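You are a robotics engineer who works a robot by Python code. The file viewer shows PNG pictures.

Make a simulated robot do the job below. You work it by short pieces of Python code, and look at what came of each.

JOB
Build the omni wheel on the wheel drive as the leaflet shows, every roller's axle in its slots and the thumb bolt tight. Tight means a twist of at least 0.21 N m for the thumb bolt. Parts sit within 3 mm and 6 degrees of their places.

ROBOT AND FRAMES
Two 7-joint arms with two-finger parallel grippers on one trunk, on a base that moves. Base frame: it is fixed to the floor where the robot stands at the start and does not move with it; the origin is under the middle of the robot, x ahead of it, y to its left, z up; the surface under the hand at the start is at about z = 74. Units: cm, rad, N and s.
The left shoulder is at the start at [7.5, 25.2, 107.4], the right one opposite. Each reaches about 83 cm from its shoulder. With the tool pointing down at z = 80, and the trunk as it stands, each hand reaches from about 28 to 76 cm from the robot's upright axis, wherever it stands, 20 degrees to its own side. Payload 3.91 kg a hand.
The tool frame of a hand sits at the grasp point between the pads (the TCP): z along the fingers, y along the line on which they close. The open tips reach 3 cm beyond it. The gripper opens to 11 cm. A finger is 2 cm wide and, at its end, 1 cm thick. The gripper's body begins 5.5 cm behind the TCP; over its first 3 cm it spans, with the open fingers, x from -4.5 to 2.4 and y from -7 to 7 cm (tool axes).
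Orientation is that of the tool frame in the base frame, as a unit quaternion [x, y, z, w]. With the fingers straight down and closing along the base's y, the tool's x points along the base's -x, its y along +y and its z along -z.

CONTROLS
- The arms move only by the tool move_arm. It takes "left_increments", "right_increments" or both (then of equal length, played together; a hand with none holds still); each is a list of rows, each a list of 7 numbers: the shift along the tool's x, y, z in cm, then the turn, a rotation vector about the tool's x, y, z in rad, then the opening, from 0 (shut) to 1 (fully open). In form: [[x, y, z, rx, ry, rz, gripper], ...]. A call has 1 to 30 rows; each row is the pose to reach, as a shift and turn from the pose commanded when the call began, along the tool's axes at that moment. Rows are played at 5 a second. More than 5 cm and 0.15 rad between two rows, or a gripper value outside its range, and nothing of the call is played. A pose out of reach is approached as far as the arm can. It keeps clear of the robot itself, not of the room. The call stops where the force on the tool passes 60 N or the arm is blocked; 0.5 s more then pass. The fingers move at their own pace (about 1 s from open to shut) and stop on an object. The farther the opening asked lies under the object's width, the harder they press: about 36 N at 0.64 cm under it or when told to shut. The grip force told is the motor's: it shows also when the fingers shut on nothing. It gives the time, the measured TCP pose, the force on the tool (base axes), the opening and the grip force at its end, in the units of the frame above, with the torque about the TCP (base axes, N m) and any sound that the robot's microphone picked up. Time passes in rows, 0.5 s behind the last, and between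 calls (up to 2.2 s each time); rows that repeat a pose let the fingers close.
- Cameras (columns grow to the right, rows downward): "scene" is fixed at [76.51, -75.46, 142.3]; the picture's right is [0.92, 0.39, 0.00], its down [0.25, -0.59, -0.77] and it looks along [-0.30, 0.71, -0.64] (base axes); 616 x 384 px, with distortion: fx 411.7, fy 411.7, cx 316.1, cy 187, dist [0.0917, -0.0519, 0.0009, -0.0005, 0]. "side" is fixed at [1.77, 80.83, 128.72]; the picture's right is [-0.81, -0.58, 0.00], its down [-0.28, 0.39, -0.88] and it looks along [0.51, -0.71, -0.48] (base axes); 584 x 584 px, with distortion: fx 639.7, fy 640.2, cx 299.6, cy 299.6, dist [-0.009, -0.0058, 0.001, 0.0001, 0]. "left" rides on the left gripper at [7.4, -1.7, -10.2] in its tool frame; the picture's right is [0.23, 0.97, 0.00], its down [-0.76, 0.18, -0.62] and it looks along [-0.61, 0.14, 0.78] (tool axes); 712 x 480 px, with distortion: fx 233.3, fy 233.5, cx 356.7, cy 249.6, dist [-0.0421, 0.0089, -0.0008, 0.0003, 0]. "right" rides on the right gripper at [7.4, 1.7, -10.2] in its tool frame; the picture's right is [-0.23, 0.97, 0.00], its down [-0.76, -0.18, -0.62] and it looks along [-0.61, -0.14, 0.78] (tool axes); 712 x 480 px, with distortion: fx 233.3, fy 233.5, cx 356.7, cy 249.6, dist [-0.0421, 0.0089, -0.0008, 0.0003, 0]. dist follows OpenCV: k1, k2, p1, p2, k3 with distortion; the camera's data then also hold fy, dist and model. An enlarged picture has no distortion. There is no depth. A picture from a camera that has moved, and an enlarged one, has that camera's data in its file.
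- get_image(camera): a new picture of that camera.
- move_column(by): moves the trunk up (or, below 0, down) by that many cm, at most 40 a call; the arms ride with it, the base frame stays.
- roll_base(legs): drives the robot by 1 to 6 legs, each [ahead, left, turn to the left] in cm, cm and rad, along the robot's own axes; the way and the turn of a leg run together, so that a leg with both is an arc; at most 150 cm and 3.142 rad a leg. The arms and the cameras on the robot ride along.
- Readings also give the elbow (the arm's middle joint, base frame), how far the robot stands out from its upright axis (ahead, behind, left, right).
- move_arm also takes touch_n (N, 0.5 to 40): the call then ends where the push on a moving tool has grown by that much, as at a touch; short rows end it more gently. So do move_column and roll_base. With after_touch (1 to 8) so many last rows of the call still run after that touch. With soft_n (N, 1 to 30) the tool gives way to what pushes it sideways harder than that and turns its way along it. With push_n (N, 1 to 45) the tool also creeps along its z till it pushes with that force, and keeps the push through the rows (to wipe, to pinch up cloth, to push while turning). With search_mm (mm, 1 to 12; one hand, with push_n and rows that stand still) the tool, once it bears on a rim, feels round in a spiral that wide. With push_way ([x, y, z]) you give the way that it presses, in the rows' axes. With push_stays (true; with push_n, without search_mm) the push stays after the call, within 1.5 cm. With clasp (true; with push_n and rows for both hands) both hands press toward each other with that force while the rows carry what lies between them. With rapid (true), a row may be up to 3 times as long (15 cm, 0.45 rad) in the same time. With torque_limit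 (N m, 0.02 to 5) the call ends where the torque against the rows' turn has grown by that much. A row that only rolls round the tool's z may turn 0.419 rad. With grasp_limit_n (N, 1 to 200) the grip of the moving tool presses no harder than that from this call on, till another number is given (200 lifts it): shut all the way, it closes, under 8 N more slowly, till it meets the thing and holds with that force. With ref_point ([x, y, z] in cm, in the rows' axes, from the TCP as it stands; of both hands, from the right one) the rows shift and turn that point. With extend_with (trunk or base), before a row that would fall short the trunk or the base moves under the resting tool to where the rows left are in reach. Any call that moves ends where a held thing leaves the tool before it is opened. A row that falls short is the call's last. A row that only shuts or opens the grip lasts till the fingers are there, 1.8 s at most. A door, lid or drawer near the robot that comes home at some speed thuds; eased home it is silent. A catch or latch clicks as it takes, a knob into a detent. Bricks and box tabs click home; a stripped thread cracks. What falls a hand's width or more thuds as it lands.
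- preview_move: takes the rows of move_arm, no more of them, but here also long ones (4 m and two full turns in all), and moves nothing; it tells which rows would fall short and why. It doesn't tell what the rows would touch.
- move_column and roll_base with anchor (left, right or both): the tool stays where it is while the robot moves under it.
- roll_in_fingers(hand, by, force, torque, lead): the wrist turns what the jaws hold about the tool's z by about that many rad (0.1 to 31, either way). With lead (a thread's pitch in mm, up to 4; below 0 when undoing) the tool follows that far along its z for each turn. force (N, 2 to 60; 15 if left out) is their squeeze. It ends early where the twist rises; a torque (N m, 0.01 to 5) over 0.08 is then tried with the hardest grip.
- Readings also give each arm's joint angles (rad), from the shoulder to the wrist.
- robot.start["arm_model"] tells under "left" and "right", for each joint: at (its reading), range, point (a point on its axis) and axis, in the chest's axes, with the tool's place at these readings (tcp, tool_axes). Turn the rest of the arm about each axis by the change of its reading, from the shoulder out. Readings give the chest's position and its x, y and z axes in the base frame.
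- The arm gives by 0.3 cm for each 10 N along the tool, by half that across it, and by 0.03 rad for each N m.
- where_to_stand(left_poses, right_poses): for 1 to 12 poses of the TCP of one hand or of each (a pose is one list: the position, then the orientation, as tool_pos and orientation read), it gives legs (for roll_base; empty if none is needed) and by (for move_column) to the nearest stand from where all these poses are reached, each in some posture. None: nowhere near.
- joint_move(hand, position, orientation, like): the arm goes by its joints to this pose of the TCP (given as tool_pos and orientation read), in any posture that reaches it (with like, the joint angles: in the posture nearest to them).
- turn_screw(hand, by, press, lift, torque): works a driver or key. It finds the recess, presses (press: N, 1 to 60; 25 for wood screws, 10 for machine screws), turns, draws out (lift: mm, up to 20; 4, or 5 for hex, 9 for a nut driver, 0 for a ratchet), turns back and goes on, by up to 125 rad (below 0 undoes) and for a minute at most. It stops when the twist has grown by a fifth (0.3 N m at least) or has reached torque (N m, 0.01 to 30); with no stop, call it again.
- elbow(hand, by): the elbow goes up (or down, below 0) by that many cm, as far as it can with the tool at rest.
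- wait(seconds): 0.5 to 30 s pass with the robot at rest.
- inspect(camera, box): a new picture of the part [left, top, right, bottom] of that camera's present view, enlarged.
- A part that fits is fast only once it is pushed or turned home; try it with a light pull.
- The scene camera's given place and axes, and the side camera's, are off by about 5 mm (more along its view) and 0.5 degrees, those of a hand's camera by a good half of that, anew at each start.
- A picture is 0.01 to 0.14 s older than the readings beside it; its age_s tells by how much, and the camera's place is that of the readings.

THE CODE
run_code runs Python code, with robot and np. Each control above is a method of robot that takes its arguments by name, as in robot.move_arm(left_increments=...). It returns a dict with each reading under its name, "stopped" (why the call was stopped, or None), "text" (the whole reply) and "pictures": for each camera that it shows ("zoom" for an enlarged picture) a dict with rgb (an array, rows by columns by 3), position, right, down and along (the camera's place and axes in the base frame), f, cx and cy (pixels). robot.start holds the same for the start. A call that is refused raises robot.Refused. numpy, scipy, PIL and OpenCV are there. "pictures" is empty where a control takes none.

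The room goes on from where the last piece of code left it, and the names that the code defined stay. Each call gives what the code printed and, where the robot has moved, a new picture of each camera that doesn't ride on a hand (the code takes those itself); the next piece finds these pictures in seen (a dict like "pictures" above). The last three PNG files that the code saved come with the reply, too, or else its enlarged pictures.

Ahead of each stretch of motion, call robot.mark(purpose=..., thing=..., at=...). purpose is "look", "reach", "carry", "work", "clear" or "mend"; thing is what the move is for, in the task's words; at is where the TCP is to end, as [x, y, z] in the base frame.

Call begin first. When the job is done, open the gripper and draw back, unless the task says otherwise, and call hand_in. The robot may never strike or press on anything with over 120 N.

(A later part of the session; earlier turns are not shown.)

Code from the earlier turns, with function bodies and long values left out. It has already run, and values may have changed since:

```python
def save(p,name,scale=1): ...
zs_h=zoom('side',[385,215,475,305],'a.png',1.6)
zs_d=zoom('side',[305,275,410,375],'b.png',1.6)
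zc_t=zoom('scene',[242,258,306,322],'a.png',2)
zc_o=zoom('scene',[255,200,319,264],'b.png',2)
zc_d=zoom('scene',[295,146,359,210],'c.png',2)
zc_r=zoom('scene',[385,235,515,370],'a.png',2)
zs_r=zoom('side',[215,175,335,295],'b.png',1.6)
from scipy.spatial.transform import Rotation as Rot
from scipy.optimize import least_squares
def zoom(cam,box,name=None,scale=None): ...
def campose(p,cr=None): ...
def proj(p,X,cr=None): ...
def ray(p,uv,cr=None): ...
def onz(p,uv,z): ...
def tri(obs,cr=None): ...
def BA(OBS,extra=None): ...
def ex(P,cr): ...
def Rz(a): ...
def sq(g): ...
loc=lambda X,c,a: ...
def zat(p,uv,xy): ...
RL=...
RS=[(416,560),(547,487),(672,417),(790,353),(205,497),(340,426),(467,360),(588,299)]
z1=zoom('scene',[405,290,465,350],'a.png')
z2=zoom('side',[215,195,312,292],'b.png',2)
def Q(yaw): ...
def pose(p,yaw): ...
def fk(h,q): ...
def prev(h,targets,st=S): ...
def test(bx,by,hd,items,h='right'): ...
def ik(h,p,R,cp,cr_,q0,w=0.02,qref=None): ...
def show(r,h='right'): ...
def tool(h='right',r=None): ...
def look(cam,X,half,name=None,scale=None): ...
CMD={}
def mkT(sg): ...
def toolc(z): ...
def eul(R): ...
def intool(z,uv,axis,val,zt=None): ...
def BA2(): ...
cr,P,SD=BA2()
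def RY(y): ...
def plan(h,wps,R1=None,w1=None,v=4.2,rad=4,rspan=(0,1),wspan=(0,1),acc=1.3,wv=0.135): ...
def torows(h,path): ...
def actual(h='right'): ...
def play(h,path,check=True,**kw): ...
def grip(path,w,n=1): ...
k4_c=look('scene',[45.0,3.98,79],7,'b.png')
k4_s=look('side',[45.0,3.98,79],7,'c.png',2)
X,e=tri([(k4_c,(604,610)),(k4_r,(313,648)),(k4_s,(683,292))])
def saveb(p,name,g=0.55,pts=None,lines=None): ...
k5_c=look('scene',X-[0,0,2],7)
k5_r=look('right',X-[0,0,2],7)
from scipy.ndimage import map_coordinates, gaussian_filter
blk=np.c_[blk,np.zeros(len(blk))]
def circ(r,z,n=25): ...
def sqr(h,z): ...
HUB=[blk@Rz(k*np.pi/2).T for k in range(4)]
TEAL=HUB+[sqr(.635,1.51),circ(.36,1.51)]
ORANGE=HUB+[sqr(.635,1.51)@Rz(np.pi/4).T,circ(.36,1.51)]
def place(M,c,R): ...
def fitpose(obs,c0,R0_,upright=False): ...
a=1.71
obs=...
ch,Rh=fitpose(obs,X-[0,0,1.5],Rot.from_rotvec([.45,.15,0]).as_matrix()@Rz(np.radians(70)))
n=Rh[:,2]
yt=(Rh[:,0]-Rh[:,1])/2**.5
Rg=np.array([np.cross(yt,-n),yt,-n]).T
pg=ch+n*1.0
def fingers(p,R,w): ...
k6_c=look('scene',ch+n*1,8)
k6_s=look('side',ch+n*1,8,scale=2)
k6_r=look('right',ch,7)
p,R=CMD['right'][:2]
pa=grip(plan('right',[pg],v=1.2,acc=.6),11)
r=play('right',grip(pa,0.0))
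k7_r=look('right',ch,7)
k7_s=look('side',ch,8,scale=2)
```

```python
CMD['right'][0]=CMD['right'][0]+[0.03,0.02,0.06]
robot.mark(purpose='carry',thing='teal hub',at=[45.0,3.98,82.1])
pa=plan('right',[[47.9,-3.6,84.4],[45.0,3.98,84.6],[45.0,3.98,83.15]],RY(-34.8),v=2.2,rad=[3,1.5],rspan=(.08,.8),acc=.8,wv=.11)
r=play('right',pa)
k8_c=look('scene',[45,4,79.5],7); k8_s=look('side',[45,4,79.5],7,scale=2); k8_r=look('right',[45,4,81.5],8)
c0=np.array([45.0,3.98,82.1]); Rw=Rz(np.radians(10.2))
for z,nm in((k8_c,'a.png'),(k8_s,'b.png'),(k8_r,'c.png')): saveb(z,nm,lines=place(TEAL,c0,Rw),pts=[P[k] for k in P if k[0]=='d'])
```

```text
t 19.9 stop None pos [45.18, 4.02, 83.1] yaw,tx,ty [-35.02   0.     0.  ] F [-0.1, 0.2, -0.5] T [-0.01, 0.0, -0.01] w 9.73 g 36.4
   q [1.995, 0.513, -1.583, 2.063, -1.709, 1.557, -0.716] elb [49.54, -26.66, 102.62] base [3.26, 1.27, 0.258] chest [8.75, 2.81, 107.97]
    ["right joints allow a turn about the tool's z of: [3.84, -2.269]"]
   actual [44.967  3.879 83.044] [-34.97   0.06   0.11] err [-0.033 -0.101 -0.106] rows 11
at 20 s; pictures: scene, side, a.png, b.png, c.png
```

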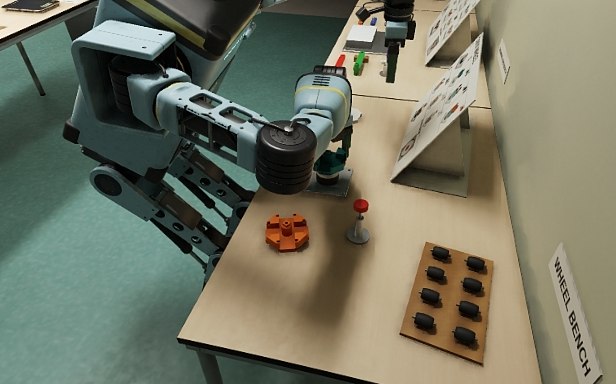

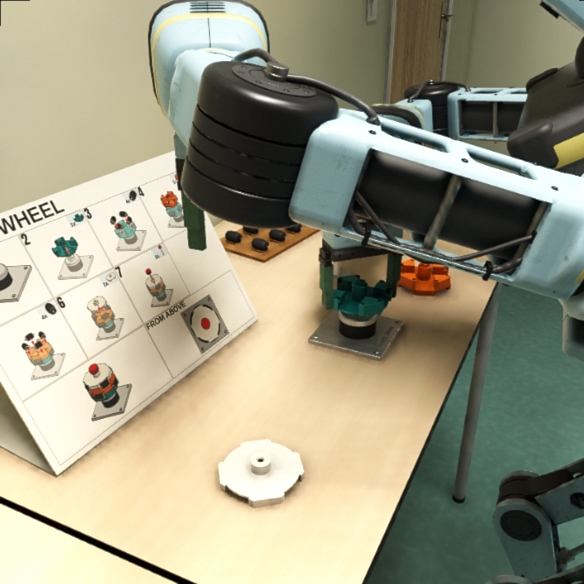

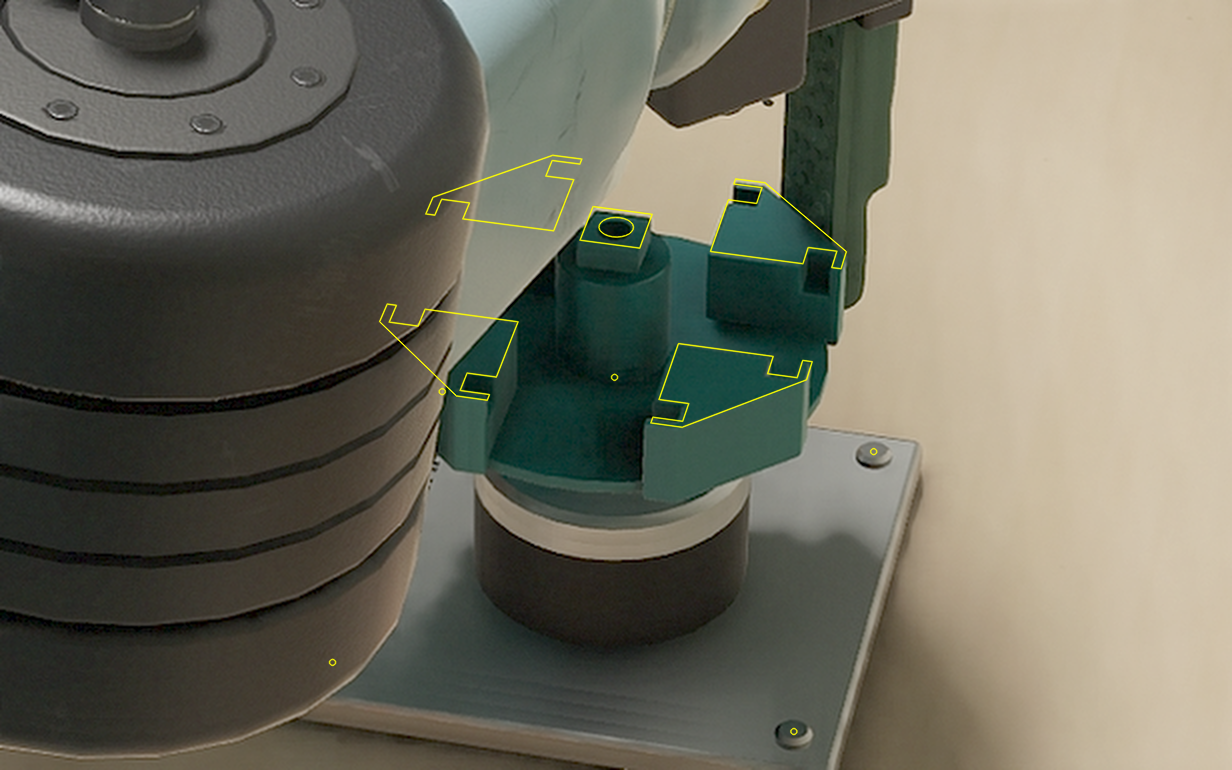

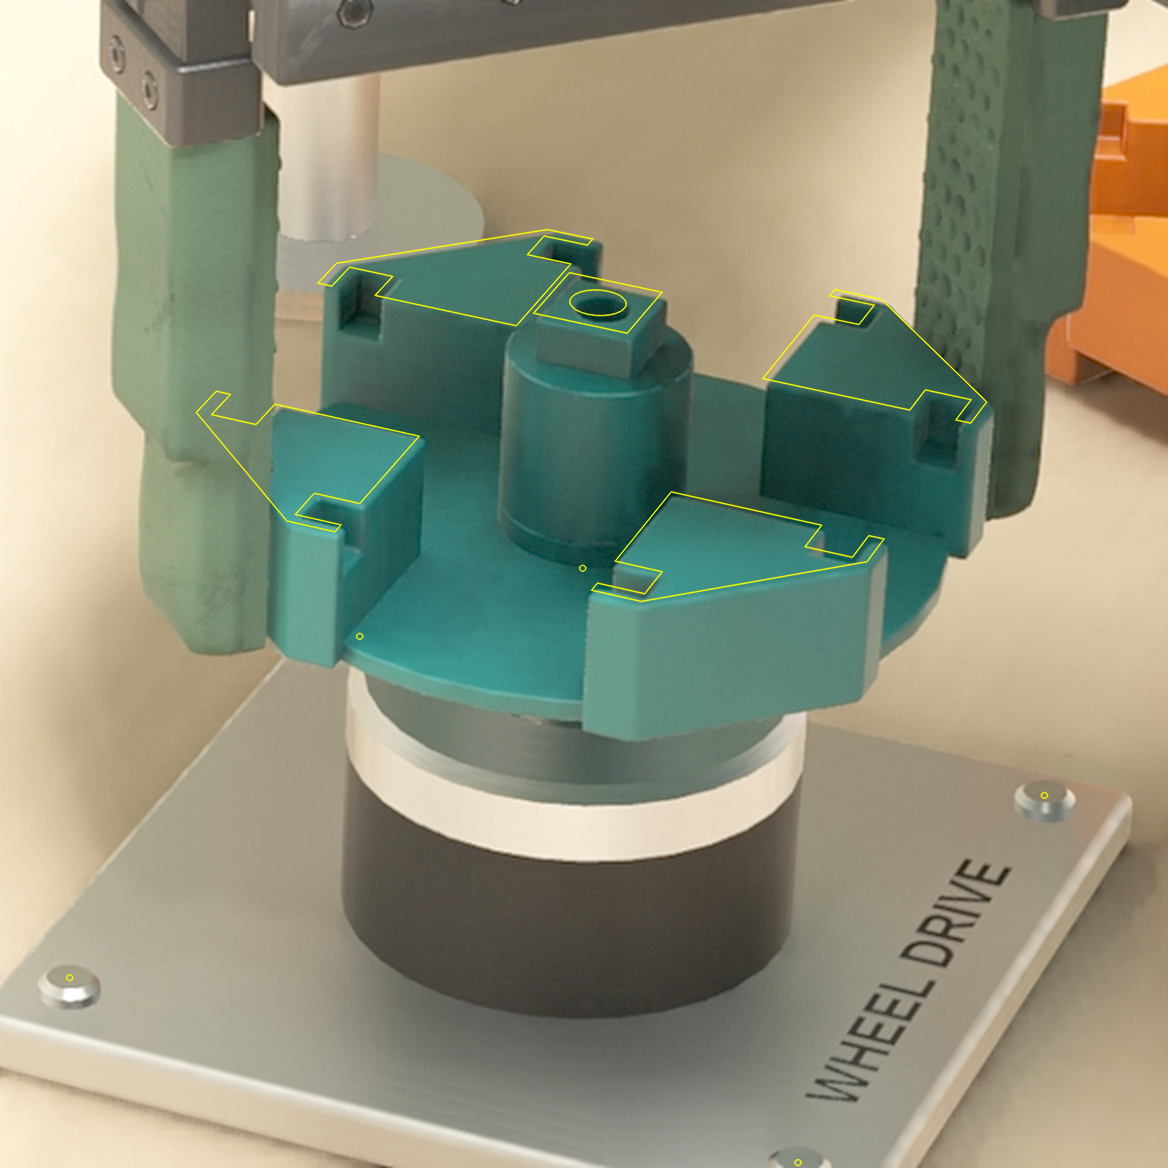

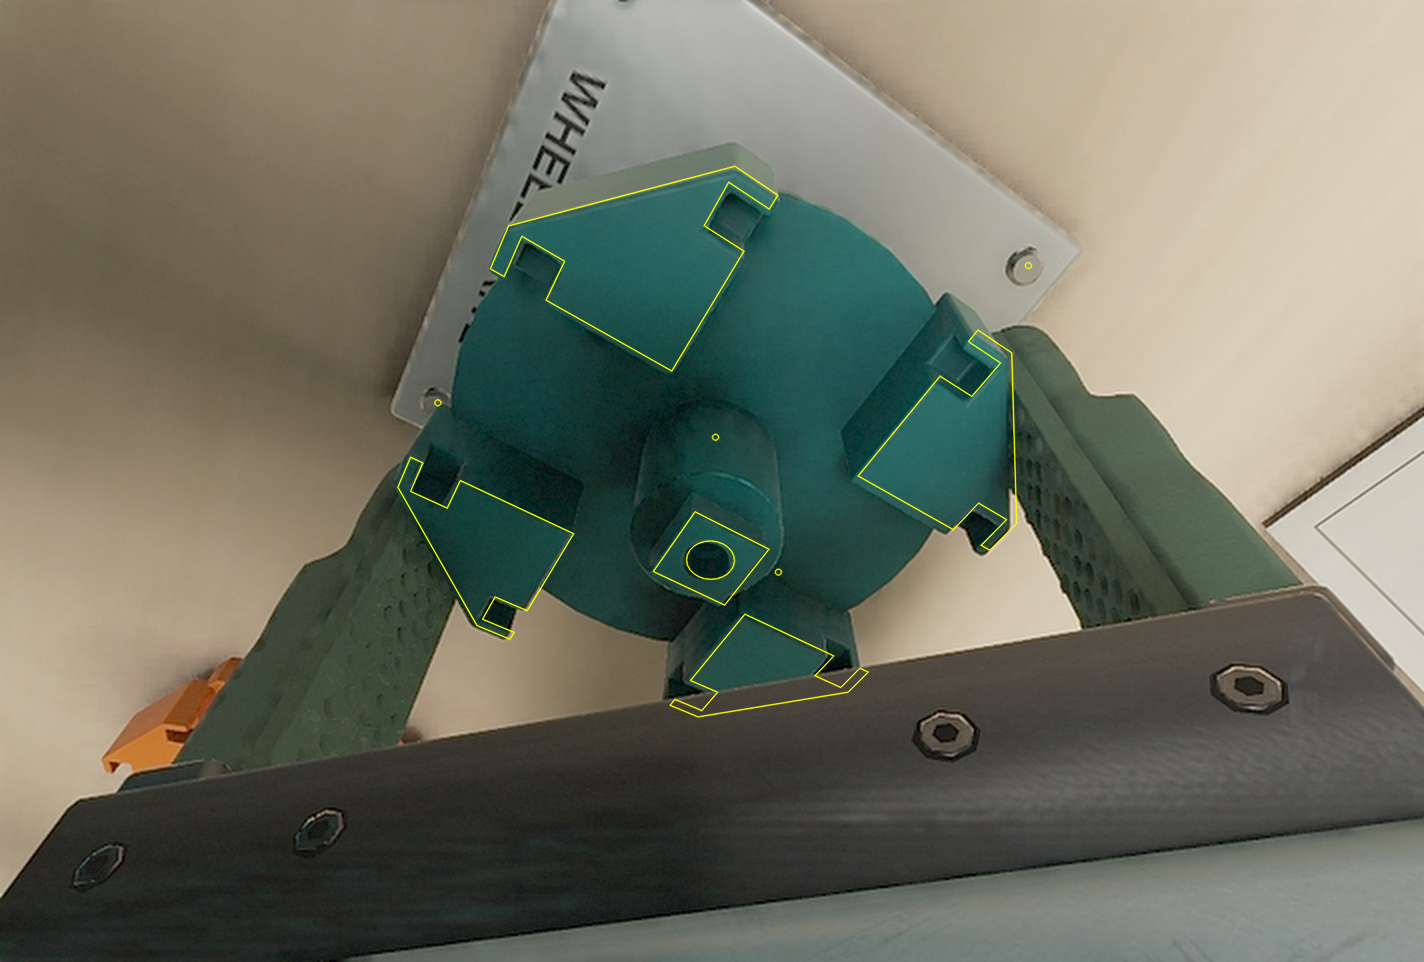

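```python
def samples(M,step=0.15):
    A=[];T=[]
    for L in M:
        for a,b in zip(L[:-1],L[1:]):
            l=np.linalg.norm(b-a); n=max(1,int(l/step))
            for t in (np.arange(n)+.5)/n: A.append(a+(b-a)*t); T.append((b-a)/l)
    return np.array(A),np.array(T)
def gim(z):
    if '_g' not in z: z['_g']=gaussian_filter(255*(np.asarray(z['rgb'],float)/255)**.55,(.7,.7,0))
    return z['_g']
def findedge(z,A,T,rng_,thr=2.0):
    u=proj(z,A)/z['s']; t=proj(z,A+.01*T)/z['s']-u; t/=np.linalg.norm(t,axis=1)[:,None]; nn=np.c_[-t[:,1],t[:,0]]
    k=np.arange(-rng_,rng_+.01,.25); U=u[:,None]+k[None,:,None]*nn[:,None]-.5; g=gim(z)
    V=np.stack([map_coordinates(g[...,c],[U[...,1],U[...,0]],order=3,mode='nearest') for c in range(3)],-1)
    G=np.linalg.norm(np.gradient(V,.25,axis=1),axis=2); i=G.argmax(1); m=G.max(1)
    ok=(m>thr)&(i>0)&(i<len(k)-1)&(u>2).all(1)&(u[:,0]<g.shape[1]-2)&(u[:,1]<g.shape[0]-2)
    return u+k[i][:,None]*nn,nn,ok,np.minimum(m/6,1)
def edgefit(M,zs,c,R,dof=(1,1,1,1,1,1),rngs=(6,4,3,2,2),model=None):
    dof=np.array(dof,float)
    for rg_ in rngs:
        E=[]
        for z in zs:
            A,T=samples(M) if model is None else model(z,c,R)
            q,nn,ok,w=findedge(z,A@R.T+c,T@R.T,rg_); E.append((z,A[ok],q[ok],nn[ok],w[ok]))
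        def f(x):
            y=x*dof; R1=Rot.from_rotvec(y[3:]).as_matrix()@R
            return np.concatenate([((proj(z,A@R1.T+c+y[:3])/z['s']-q)*nn).sum(1)*w for z,A,q,nn,w in E]+[x*.3])
        s=least_squares(f,np.zeros(6),loss='cauchy',f_scale=max(.5,rg_/4)); y=s.x*dof
        c=c+y[:3]; R=Rot.from_rotvec(y[3:]).as_matrix()@R
    print('fit',c,Rot.from_matrix(R).as_euler('zxy',degrees=True).round(2),'n',[len(e[1]) for e in E],'med',np.median(abs(s.fun)).round(2))
    return c,R
c8,R8=edgefit(TEAL,[k8_c,k8_s],c0,Rw)
for z,nm in((k8_c,'a.png'),(k8_s,'b.png')): saveb(z,nm,lines=place(TEAL,c8,R8))
DRV=[sqr(.635,0),circ(.33,0),circ(1.35,-.5)]
cD,RD=edgefit(DRV,[zc_d,zs_d,k4_c,k4_s],P['d_h'],Rw,dof=(1,1,1,0,0,1),rngs=(3,2,2))
saveb(k4_s,'c.png',lines=place(DRV,cD,RD))
edgefit(TEAL,[zc_t,zs_h],sq('t')[0],Rz(sq('t')[1])); cO,RO=edgefit(ORANGE,[zc_o,zs_h],sq('o')[0],Rz(sq('o')[1]))
c,R=edgefit(TEAL,[k8_r],c8,R8); p,Rt=toolc(k8_r); print(Rt.T@(c-p),Rt.T@R)
```

```text
fit [44.945  3.967 82.051] [ 9.4  -0.12  0.06] n [269, 290] med 0.46
fit [45.015  3.973 79.686] [10.8  0.   0. ] n [95, 71, 99, 72] med 0.5
fit [ 48.72  -32.9    75.833] [21.07 -0.11  0.19] n [372, 364] med 0.5
fit [ 44.183 -18.33   76.689] [28.67 -0.11  0.11] n [365, 343] med 0.5
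fit [44.974  3.898 82.086] [ 9.6  -0.24  0.03] n [319] med 0.4
[0.003 0.02  0.958] [[-0.712  0.702  0.004]
 [ 0.702  0.712  0.003]
 [-0.001  0.005 -1.   ]]
at 20 s; pictures: a.png, b.png, c.png
```

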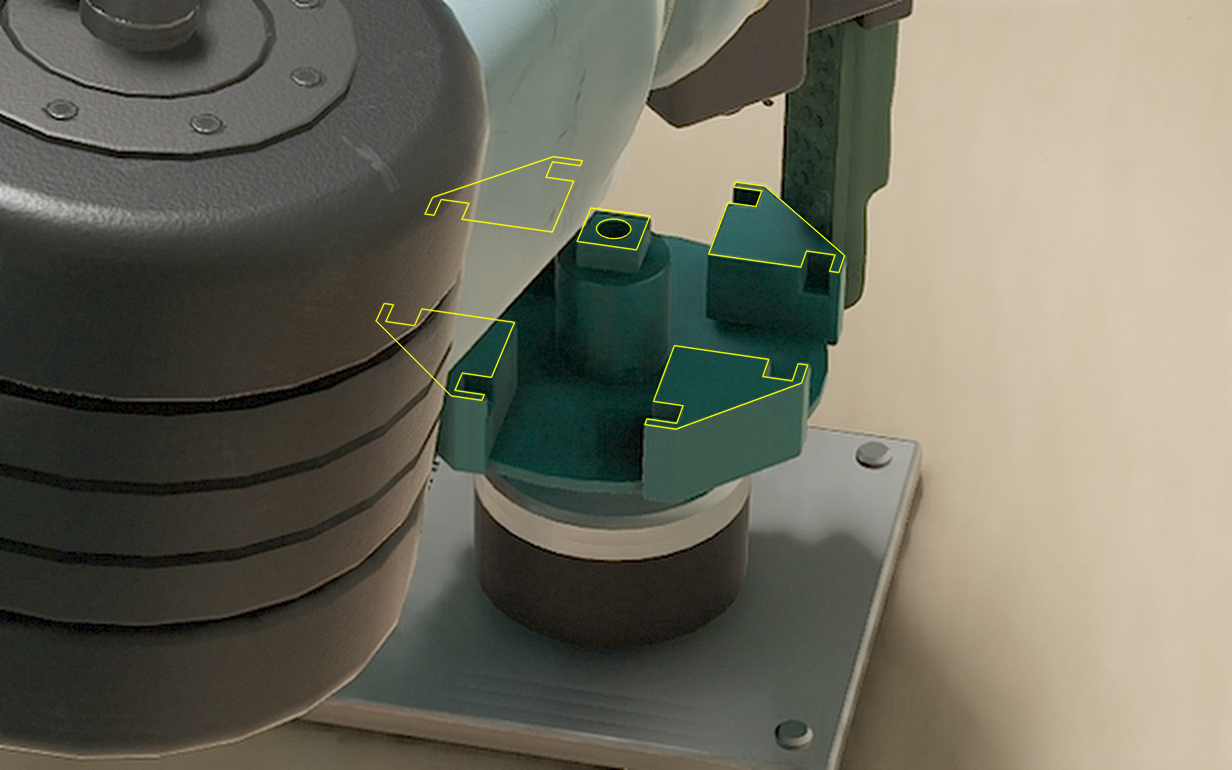

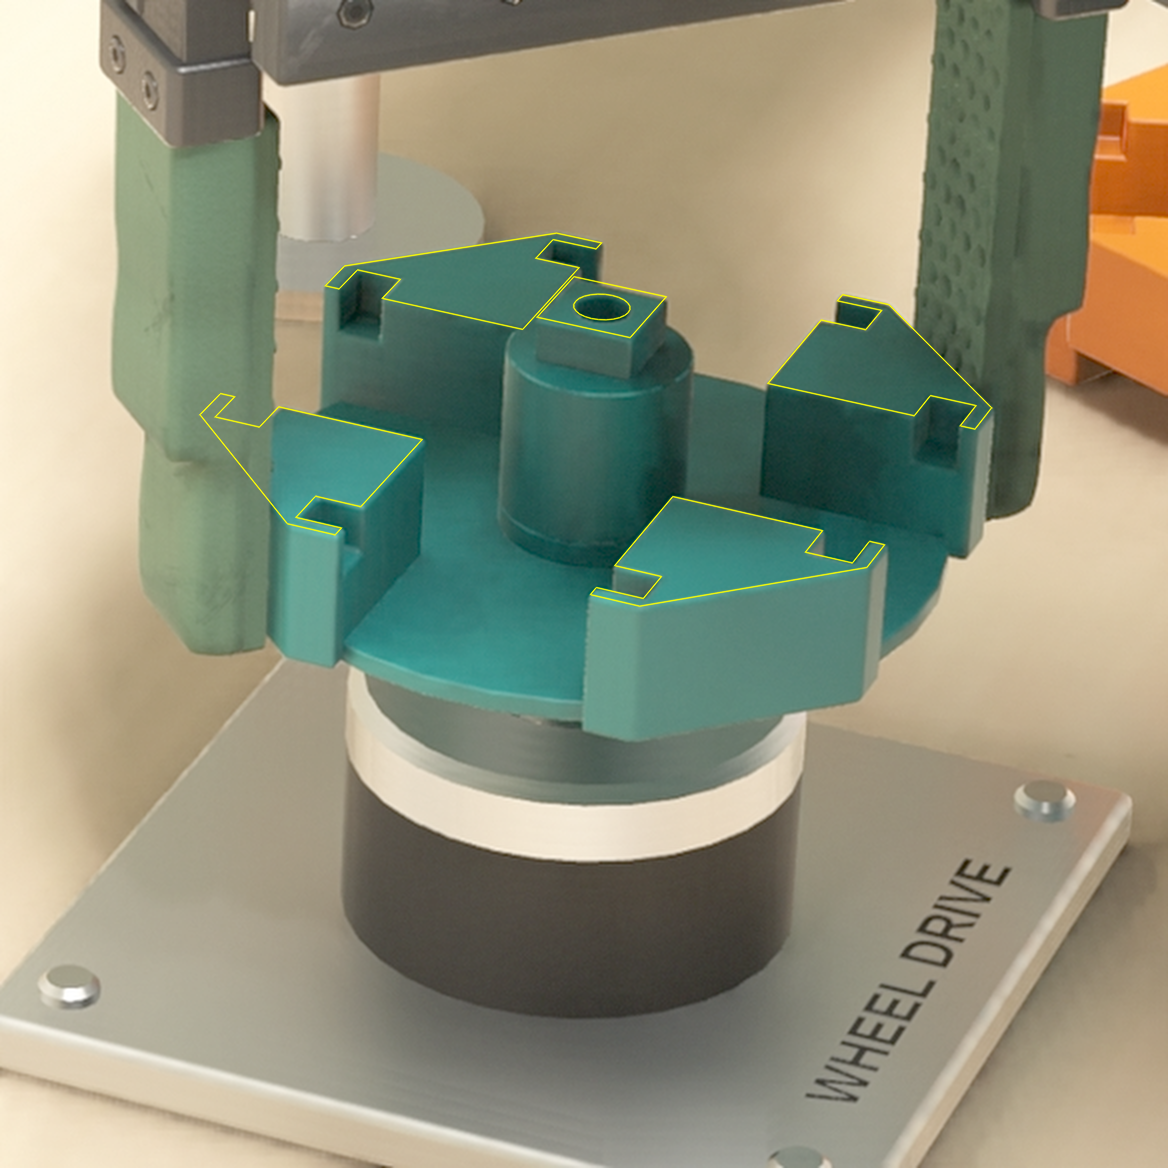

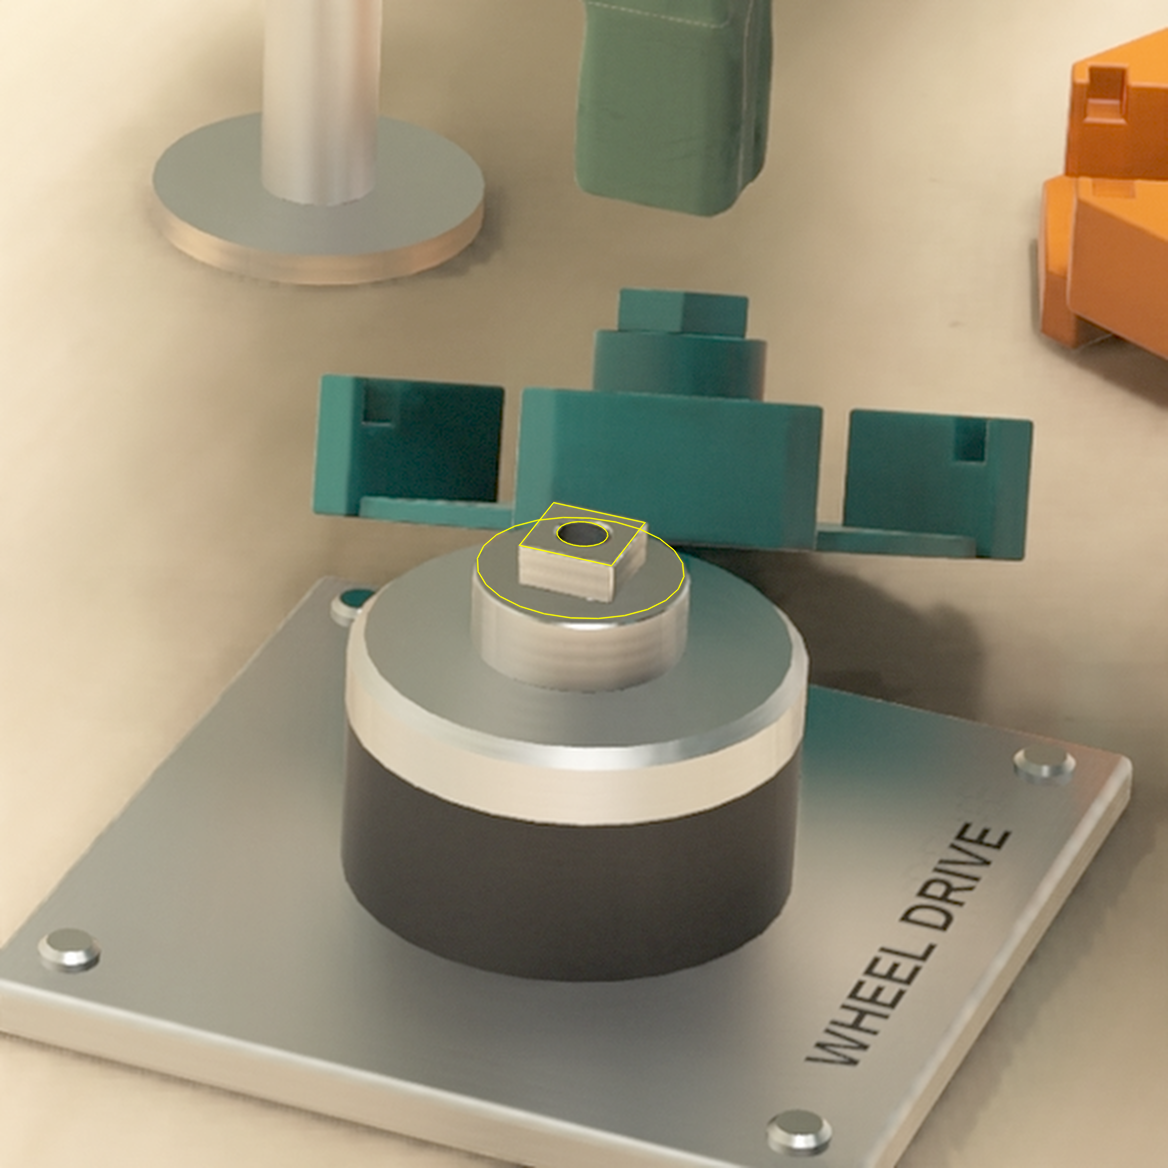

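```python
def lower(h,dxy,dyaw,dz,step=0.2,first=0.15,**kw):
    p0,Rc,w=CMD[h]; R1=Rz(np.radians(dyaw))@Rc; n=int(np.ceil((dz-first)/step))
    pa=[(p0+[dxy[0],dxy[1],-d],R1,w) for d in np.linspace(first,dz,n+1)]
    return play(h,pa,**kw)
r=lower('right',[0.065,0.008],0.8,1.17,touch_n=9)
k9_c=look('scene',[45,4,79.5],7); k9_s=look('side',[45,4,79.5],7,scale=2)
c9,R9=edgefit(TEAL,[k9_c,k9_s],np.array([45.01,3.975,r['right_tool_pos'][2]-1.03]),Rw)
saveb(k9_s,'a.png',lines=place(TEAL,c9,R9))
```

```text
t 21.5 stop None pos [45.12, 4.04, 82.1] yaw,tx,ty [-34.08   0.11  -0.03] F [-1.0, -2.3, 3.3] T [-0.01, 0.02, 0.0] w 9.73 g 35.9
   q [1.977, 0.511, -1.595, 2.054, -1.731, 1.543, -0.74] elb [49.49, -26.54, 102.36] base [3.26, 1.28, 0.258] chest [8.74, 2.81, 107.98]
    ["right joints allow a turn about the tool's z of: [3.84, -2.269]"]
   actual [45.145  3.864 82.167] [-33.95   0.02   0.02] err [ 0.08  -0.124  0.187] rows 7
fit [45.031  3.98  81.071] [10.37 -0.06  0.06] n [291, 278] med 0.45
at 22 s; pictures: scene, side, a.png
```

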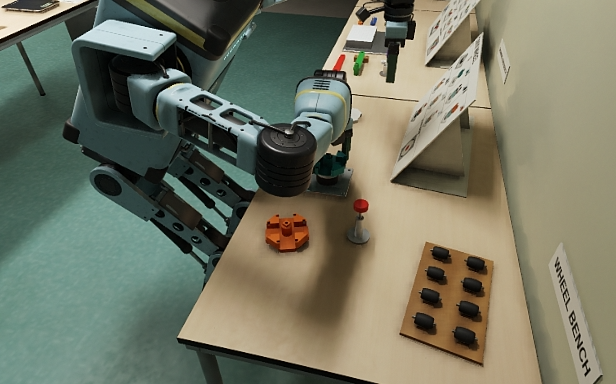

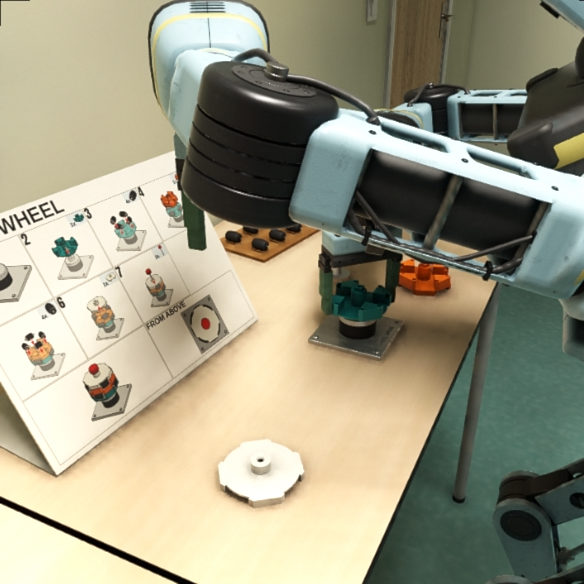

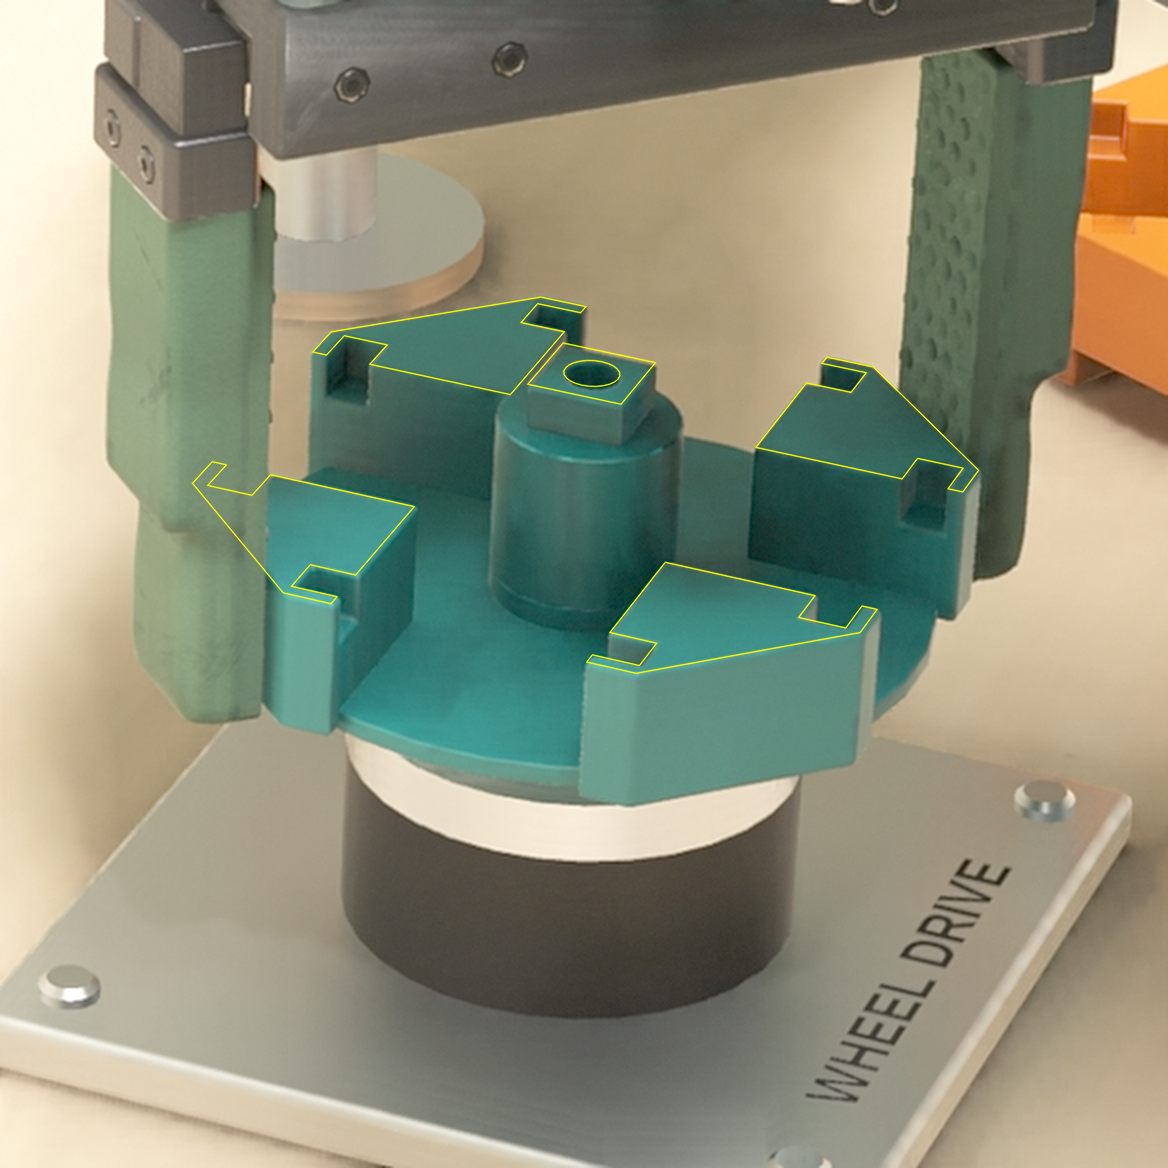

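```python
RP=dict(R=1.2,L=1.57,k=0.098,a=0.225,A=2.1)
def rollmodel(z,c,R,fing=None,poly=False):
    C,_=campose(z); Cl=R.T@(C-c); A=[];T=[]
    rr=lambda x:RP['R']-RP['k']*x*x
    def sil(x,r_,dr):
        rho=np.hypot(Cl[1],Cl[2]); ph=np.arctan2(Cl[2],Cl[1]); q=(r_+dr*(Cl[0]-x))/rho
        if abs(q)>=1: return
        for sg in(1,-1):
            f=ph+sg*np.arccos(q); A.append([x,r_*np.cos(f),r_*np.sin(f)]); T.append([1,dr*np.cos(f),dr*np.sin(f)])
    for x in np.linspace(-1.4,1.4,15): sil(x,rr(x),-2*RP['k']*x)
    ph=np.arctan2(Cl[2],Cl[1])
    for sg in(1,-1):
        for x in np.linspace(RP['L']+.1,RP['A']-.08,6): sil(sg*x,RP['a'],0)
        for x,r_,m in((RP['L'],rr(RP['L']),16),(RP['A'],RP['a'],8)):
            near=sg*Cl[0]>x
            for f in ph+(np.pi if near else 0)+np.linspace(-1.15,1.15,m): A.append([sg*x,r_*np.cos(f),r_*np.sin(f)]); T.append([0,-np.sin(f),np.cos(f)])
    A=np.array(A);T=np.array(T); T/=np.linalg.norm(T,axis=1)[:,None]
    d=Cl-A; d/=np.linalg.norm(d,axis=1)[:,None]; Y=A[:,None]+d[:,None]*np.arange(.05,8,.05)[None,:,None]
    rho=np.hypot(Y[...,1],Y[...,2]); hid=((abs(Y[...,0])<RP['L']-.01)&(rho<rr(Y[...,0])-.02))|((abs(Y[...,0])<RP['A']-.01)&(rho<RP['a']-.02))
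    if fing is not None: hid|=(abs(Y[...,0])<1.08)&(abs(Y[...,1])>fing/2-.05)&(abs(Y[...,1])<fing/2+1.15)&(Y[...,2]>-.8)
    ok=~hid.any(1); return A[ok],T[ok]
def rlines(z,c,R,fing=None):
    A,T=rollmodel(z,c,R,fing); return [np.array([a-.04*t,a+.04*t])@R.T+c for a,t in zip(A,T)]
ROL=[]
for (a_,b_),c_ in zip(RL,RS):
    X,e=tri([(zc_r,a_),(zs_r,c_)]); Y=onz(zc_r,b_,X[2])
    ROL.append(edgefit(None,[zc_r,zs_r,z1,z2],(X+Y)/2,Rz(.012),dof=(1,1,1,0,0,1),rngs=(4,3,2),model=rollmodel))
saveb(z1,'a.png',lines=sum([rlines(z1,*q) for q in ROL],[])); saveb(z2,'b.png',lines=sum([rlines(z2,*q) for q in ROL],[]))
zb=P['r_1'][2]; A=onz(z2,(551,696),zb); print('rail',A-ROL[0][0],zat(z2,(551,676),A)-A, zb)
```

```text
fit [ 77.011 -11.227  75.721] [0.38 0.   0.  ] n [94, 83, 0, 73] med 0.34
fit [ 77.066 -17.022  75.731] [0.26 0.   0.  ] n [93, 82, 0, 71] med 0.32
fit [ 77.137 -22.823  75.742] [1.04 0.   0.  ] n [92, 83, 82, 67] med 0.42
fit [ 77.206 -28.627  75.741] [1.45 0.   0.  ] n [100, 79, 88, 36] med 0.39
fit [ 84.029 -11.117  75.698] [0.41 0.   0.  ] n [87, 82, 0, 70] med 0.4
fit [ 84.098 -16.929  75.699] [0.16 0.   0.  ] n [94, 76, 11, 69] med 0.4
fit [ 84.178 -22.723  75.71 ] [1.25 0.   0.  ] n [96, 76, 98, 75] med 0.43
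fit [ 84.242 -28.537  75.712] [1.32 0.   0.  ] n [97, 77, 93, 74] med 0.37
rail [-0.858  0.985 -1.221] [-0.007 -0.006  0.367] 74.49951649336052
at 22 s; pictures: a.png, b.png
```

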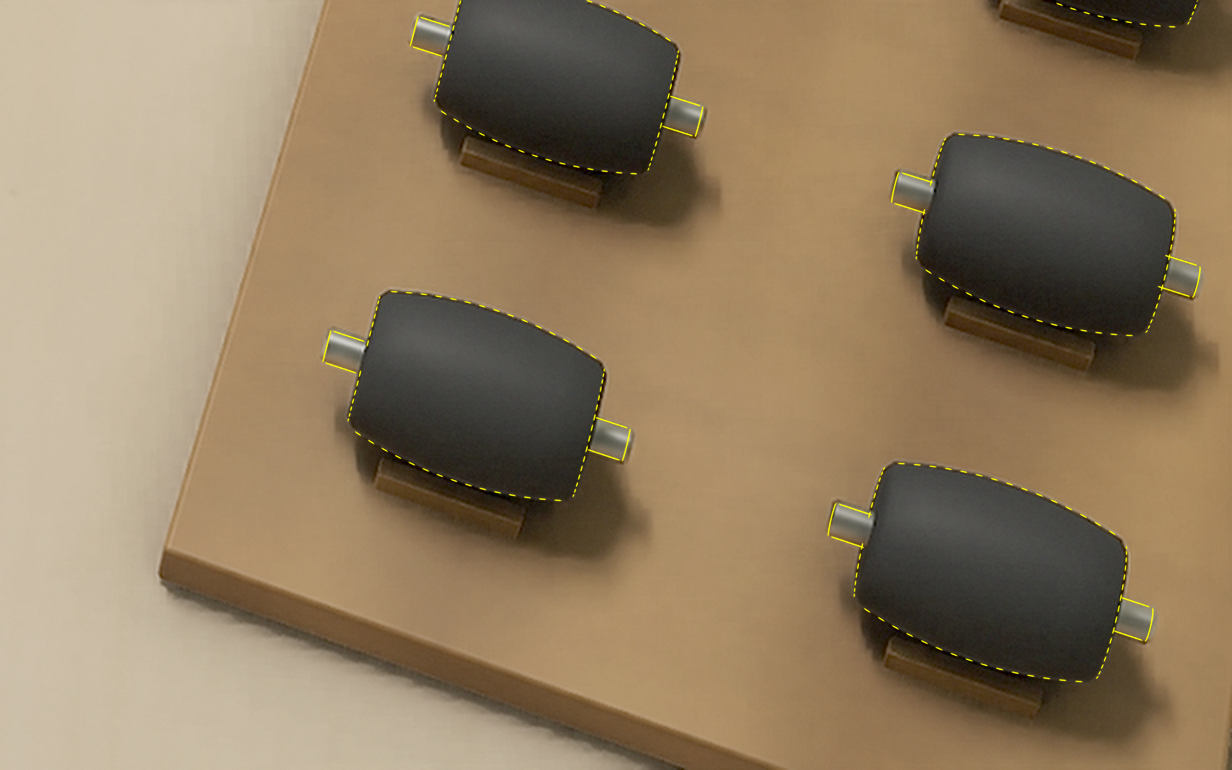

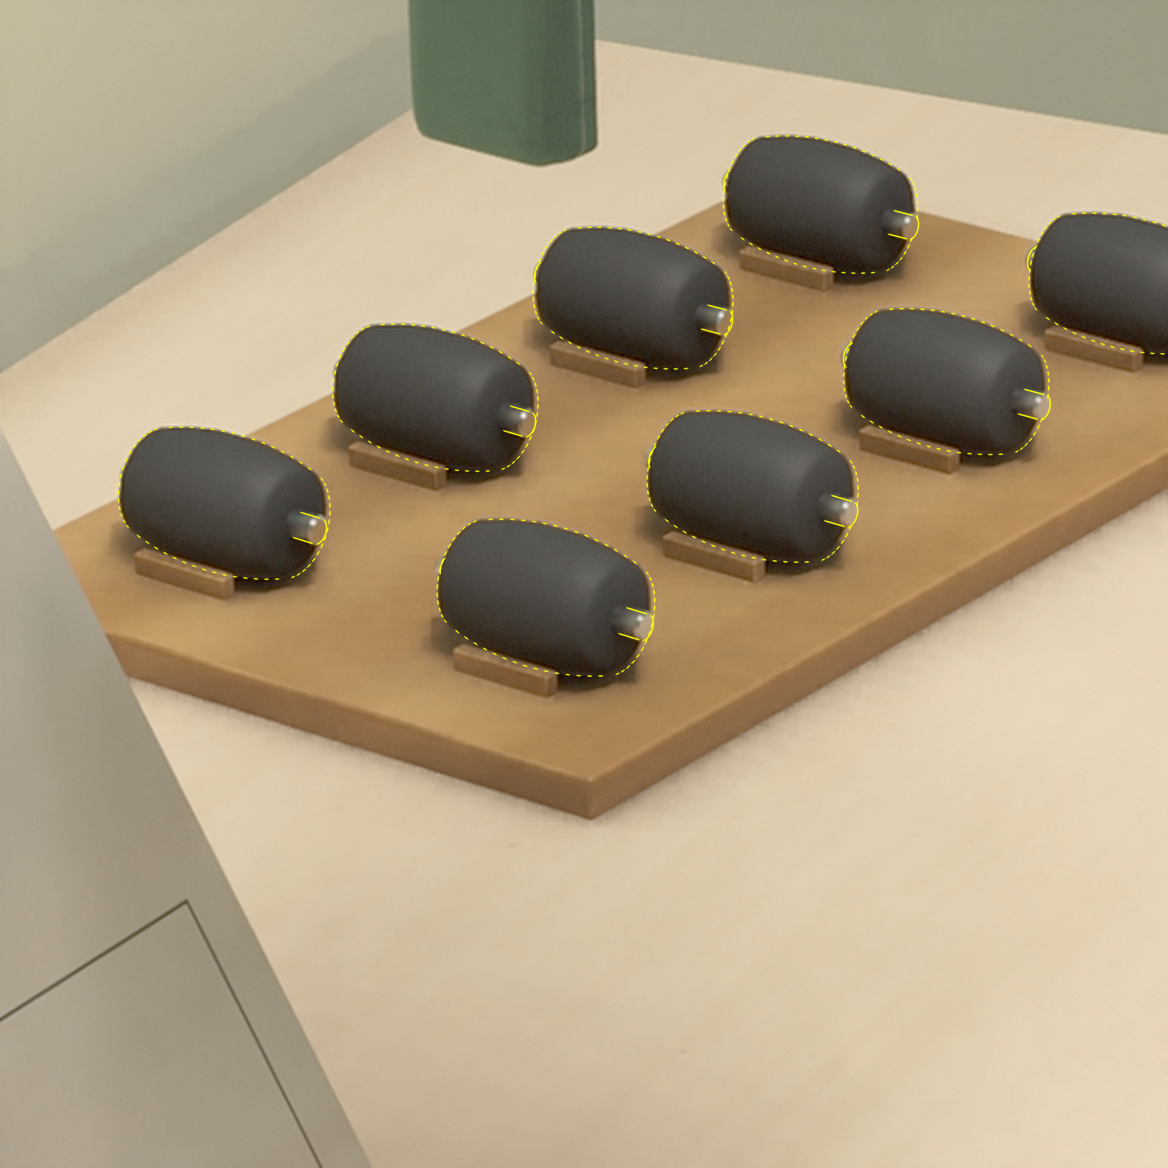

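```python
RP.update(R=1.175,A=2.13,a=0.215)
ROL=[edgefit(None,[zc_r,zs_r,z1,z2],c,R,dof=(1,1,1,0,0,1),rngs=(3,2),model=rollmodel) for c,R in ROL]
c=CMD['right']
robot.mark(purpose='clear',thing='teal hub',at=[45.05,3.99,88.0])
r=play('right',[(c[0],c[1],11.)],check=False)
rc=ROL[0][0]
robot.mark(purpose='reach',thing='roller 1',at=[float(rc[0]),float(rc[1]),78.0])
pa=plan('right',[[45.06,3.99,88.5],[rc[0]-2,rc[1]+1,87],[rc[0],rc[1],81.2]],RY(0.7),4.0,rad=[3,4],rspan=(.15,.8),wspan=(.3,.8))
r=play('right',pa)
k10_r=look('right',rc,6); k10_c=look('scene',rc+[0,0,2],7)
saveb(k10_r,'a.png',lines=sum([rlines(k10_r,*q) for q in ROL],[])); saveb(k10_c,'b.png',lines=fingers(*CMD['right']))
h_c=look('scene',[45,4,79.5],7); h_s=look('side',[45,4,79.5],7,scale=2)
cT,RT=edgefit(TEAL,[h_c,h_s],c9,R9); saveb(h_s,'c.png',lines=place(TEAL,cT,RT))
```

```text
fit [ 77.022 -11.221  75.739] [0.2 0.  0. ] n [92, 84, 0, 84] med 0.42
fit [ 77.079 -17.015  75.752] [0.46 0.   0.  ] n [91, 87, 0, 87] med 0.39
fit [ 77.165 -22.838  75.749] [1.26 0.   0.  ] n [90, 84, 84, 78] med 0.47
fit [ 77.235 -28.648  75.75 ] [1.61 0.   0.  ] n [95, 78, 88, 40] med 0.49
fit [ 84.037 -11.104  75.715] [0.52 0.   0.  ] n [88, 85, 0, 84] med 0.37
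fit [ 84.111 -16.931  75.713] [0.39 0.   0.  ] n [87, 80, 12, 82] med 0.41
fit [ 84.172 -22.728  75.728] [1.3 0.  0. ] n [92, 85, 96, 83] med 0.47
fit [ 84.239 -28.55   75.724] [1.36 0.   0.  ] n [98, 83, 93, 80] med 0.42
t 22.5 stop None pos [45.12, 4.04, 82.09] yaw,tx,ty [-34.08   0.11  -0.03] F [-0.4, -0.5, 0.6] T [-0.03, 0.0, 0.03] w 11.0 g 0.1
   q [1.977, 0.511, -1.595, 2.056, -1.73, 1.545, -0.74] elb [49.49, -26.54, 102.36] base [3.26, 1.28, 0.258] chest [8.74, 2.82, 107.98]
    ["right joints allow a turn about the tool's z of: [3.84, -2.269]"]
   actual [45.143  3.862 82.167] [-33.95   0.01   0.03] err [ 0.078 -0.126  0.187] rows 1
t 25.7 stop None pos [77.17, -11.18, 81.11] yaw,tx,ty [0.34 0.34 0.  ] F [-0.6, -0.2, -0.2] T [-0.02, 0.05, 0.01] w 3.97 g 0.1
   q [1.997, 0.475, -1.52, 0.78, -1.642, 1.48, -2.581] elb [49.8, -25.28, 102.97] base [3.26, 1.28, 0.258] chest [8.75, 2.83, 107.96]
    ["right joints allow a turn about the tool's z of: [5.585, -0.349]"]
   actual [ 77.103 -11.344  81.204] [ 0.42  0.23 -0.  ] err [ 0.081 -0.123  0.004] rows 14
fit [45.057  3.943 81.013] [10.5  -0.25  0.34] n [131, 337] med 0.49
at 26 s; pictures: scene, side, a.png, b.png, c.png
```

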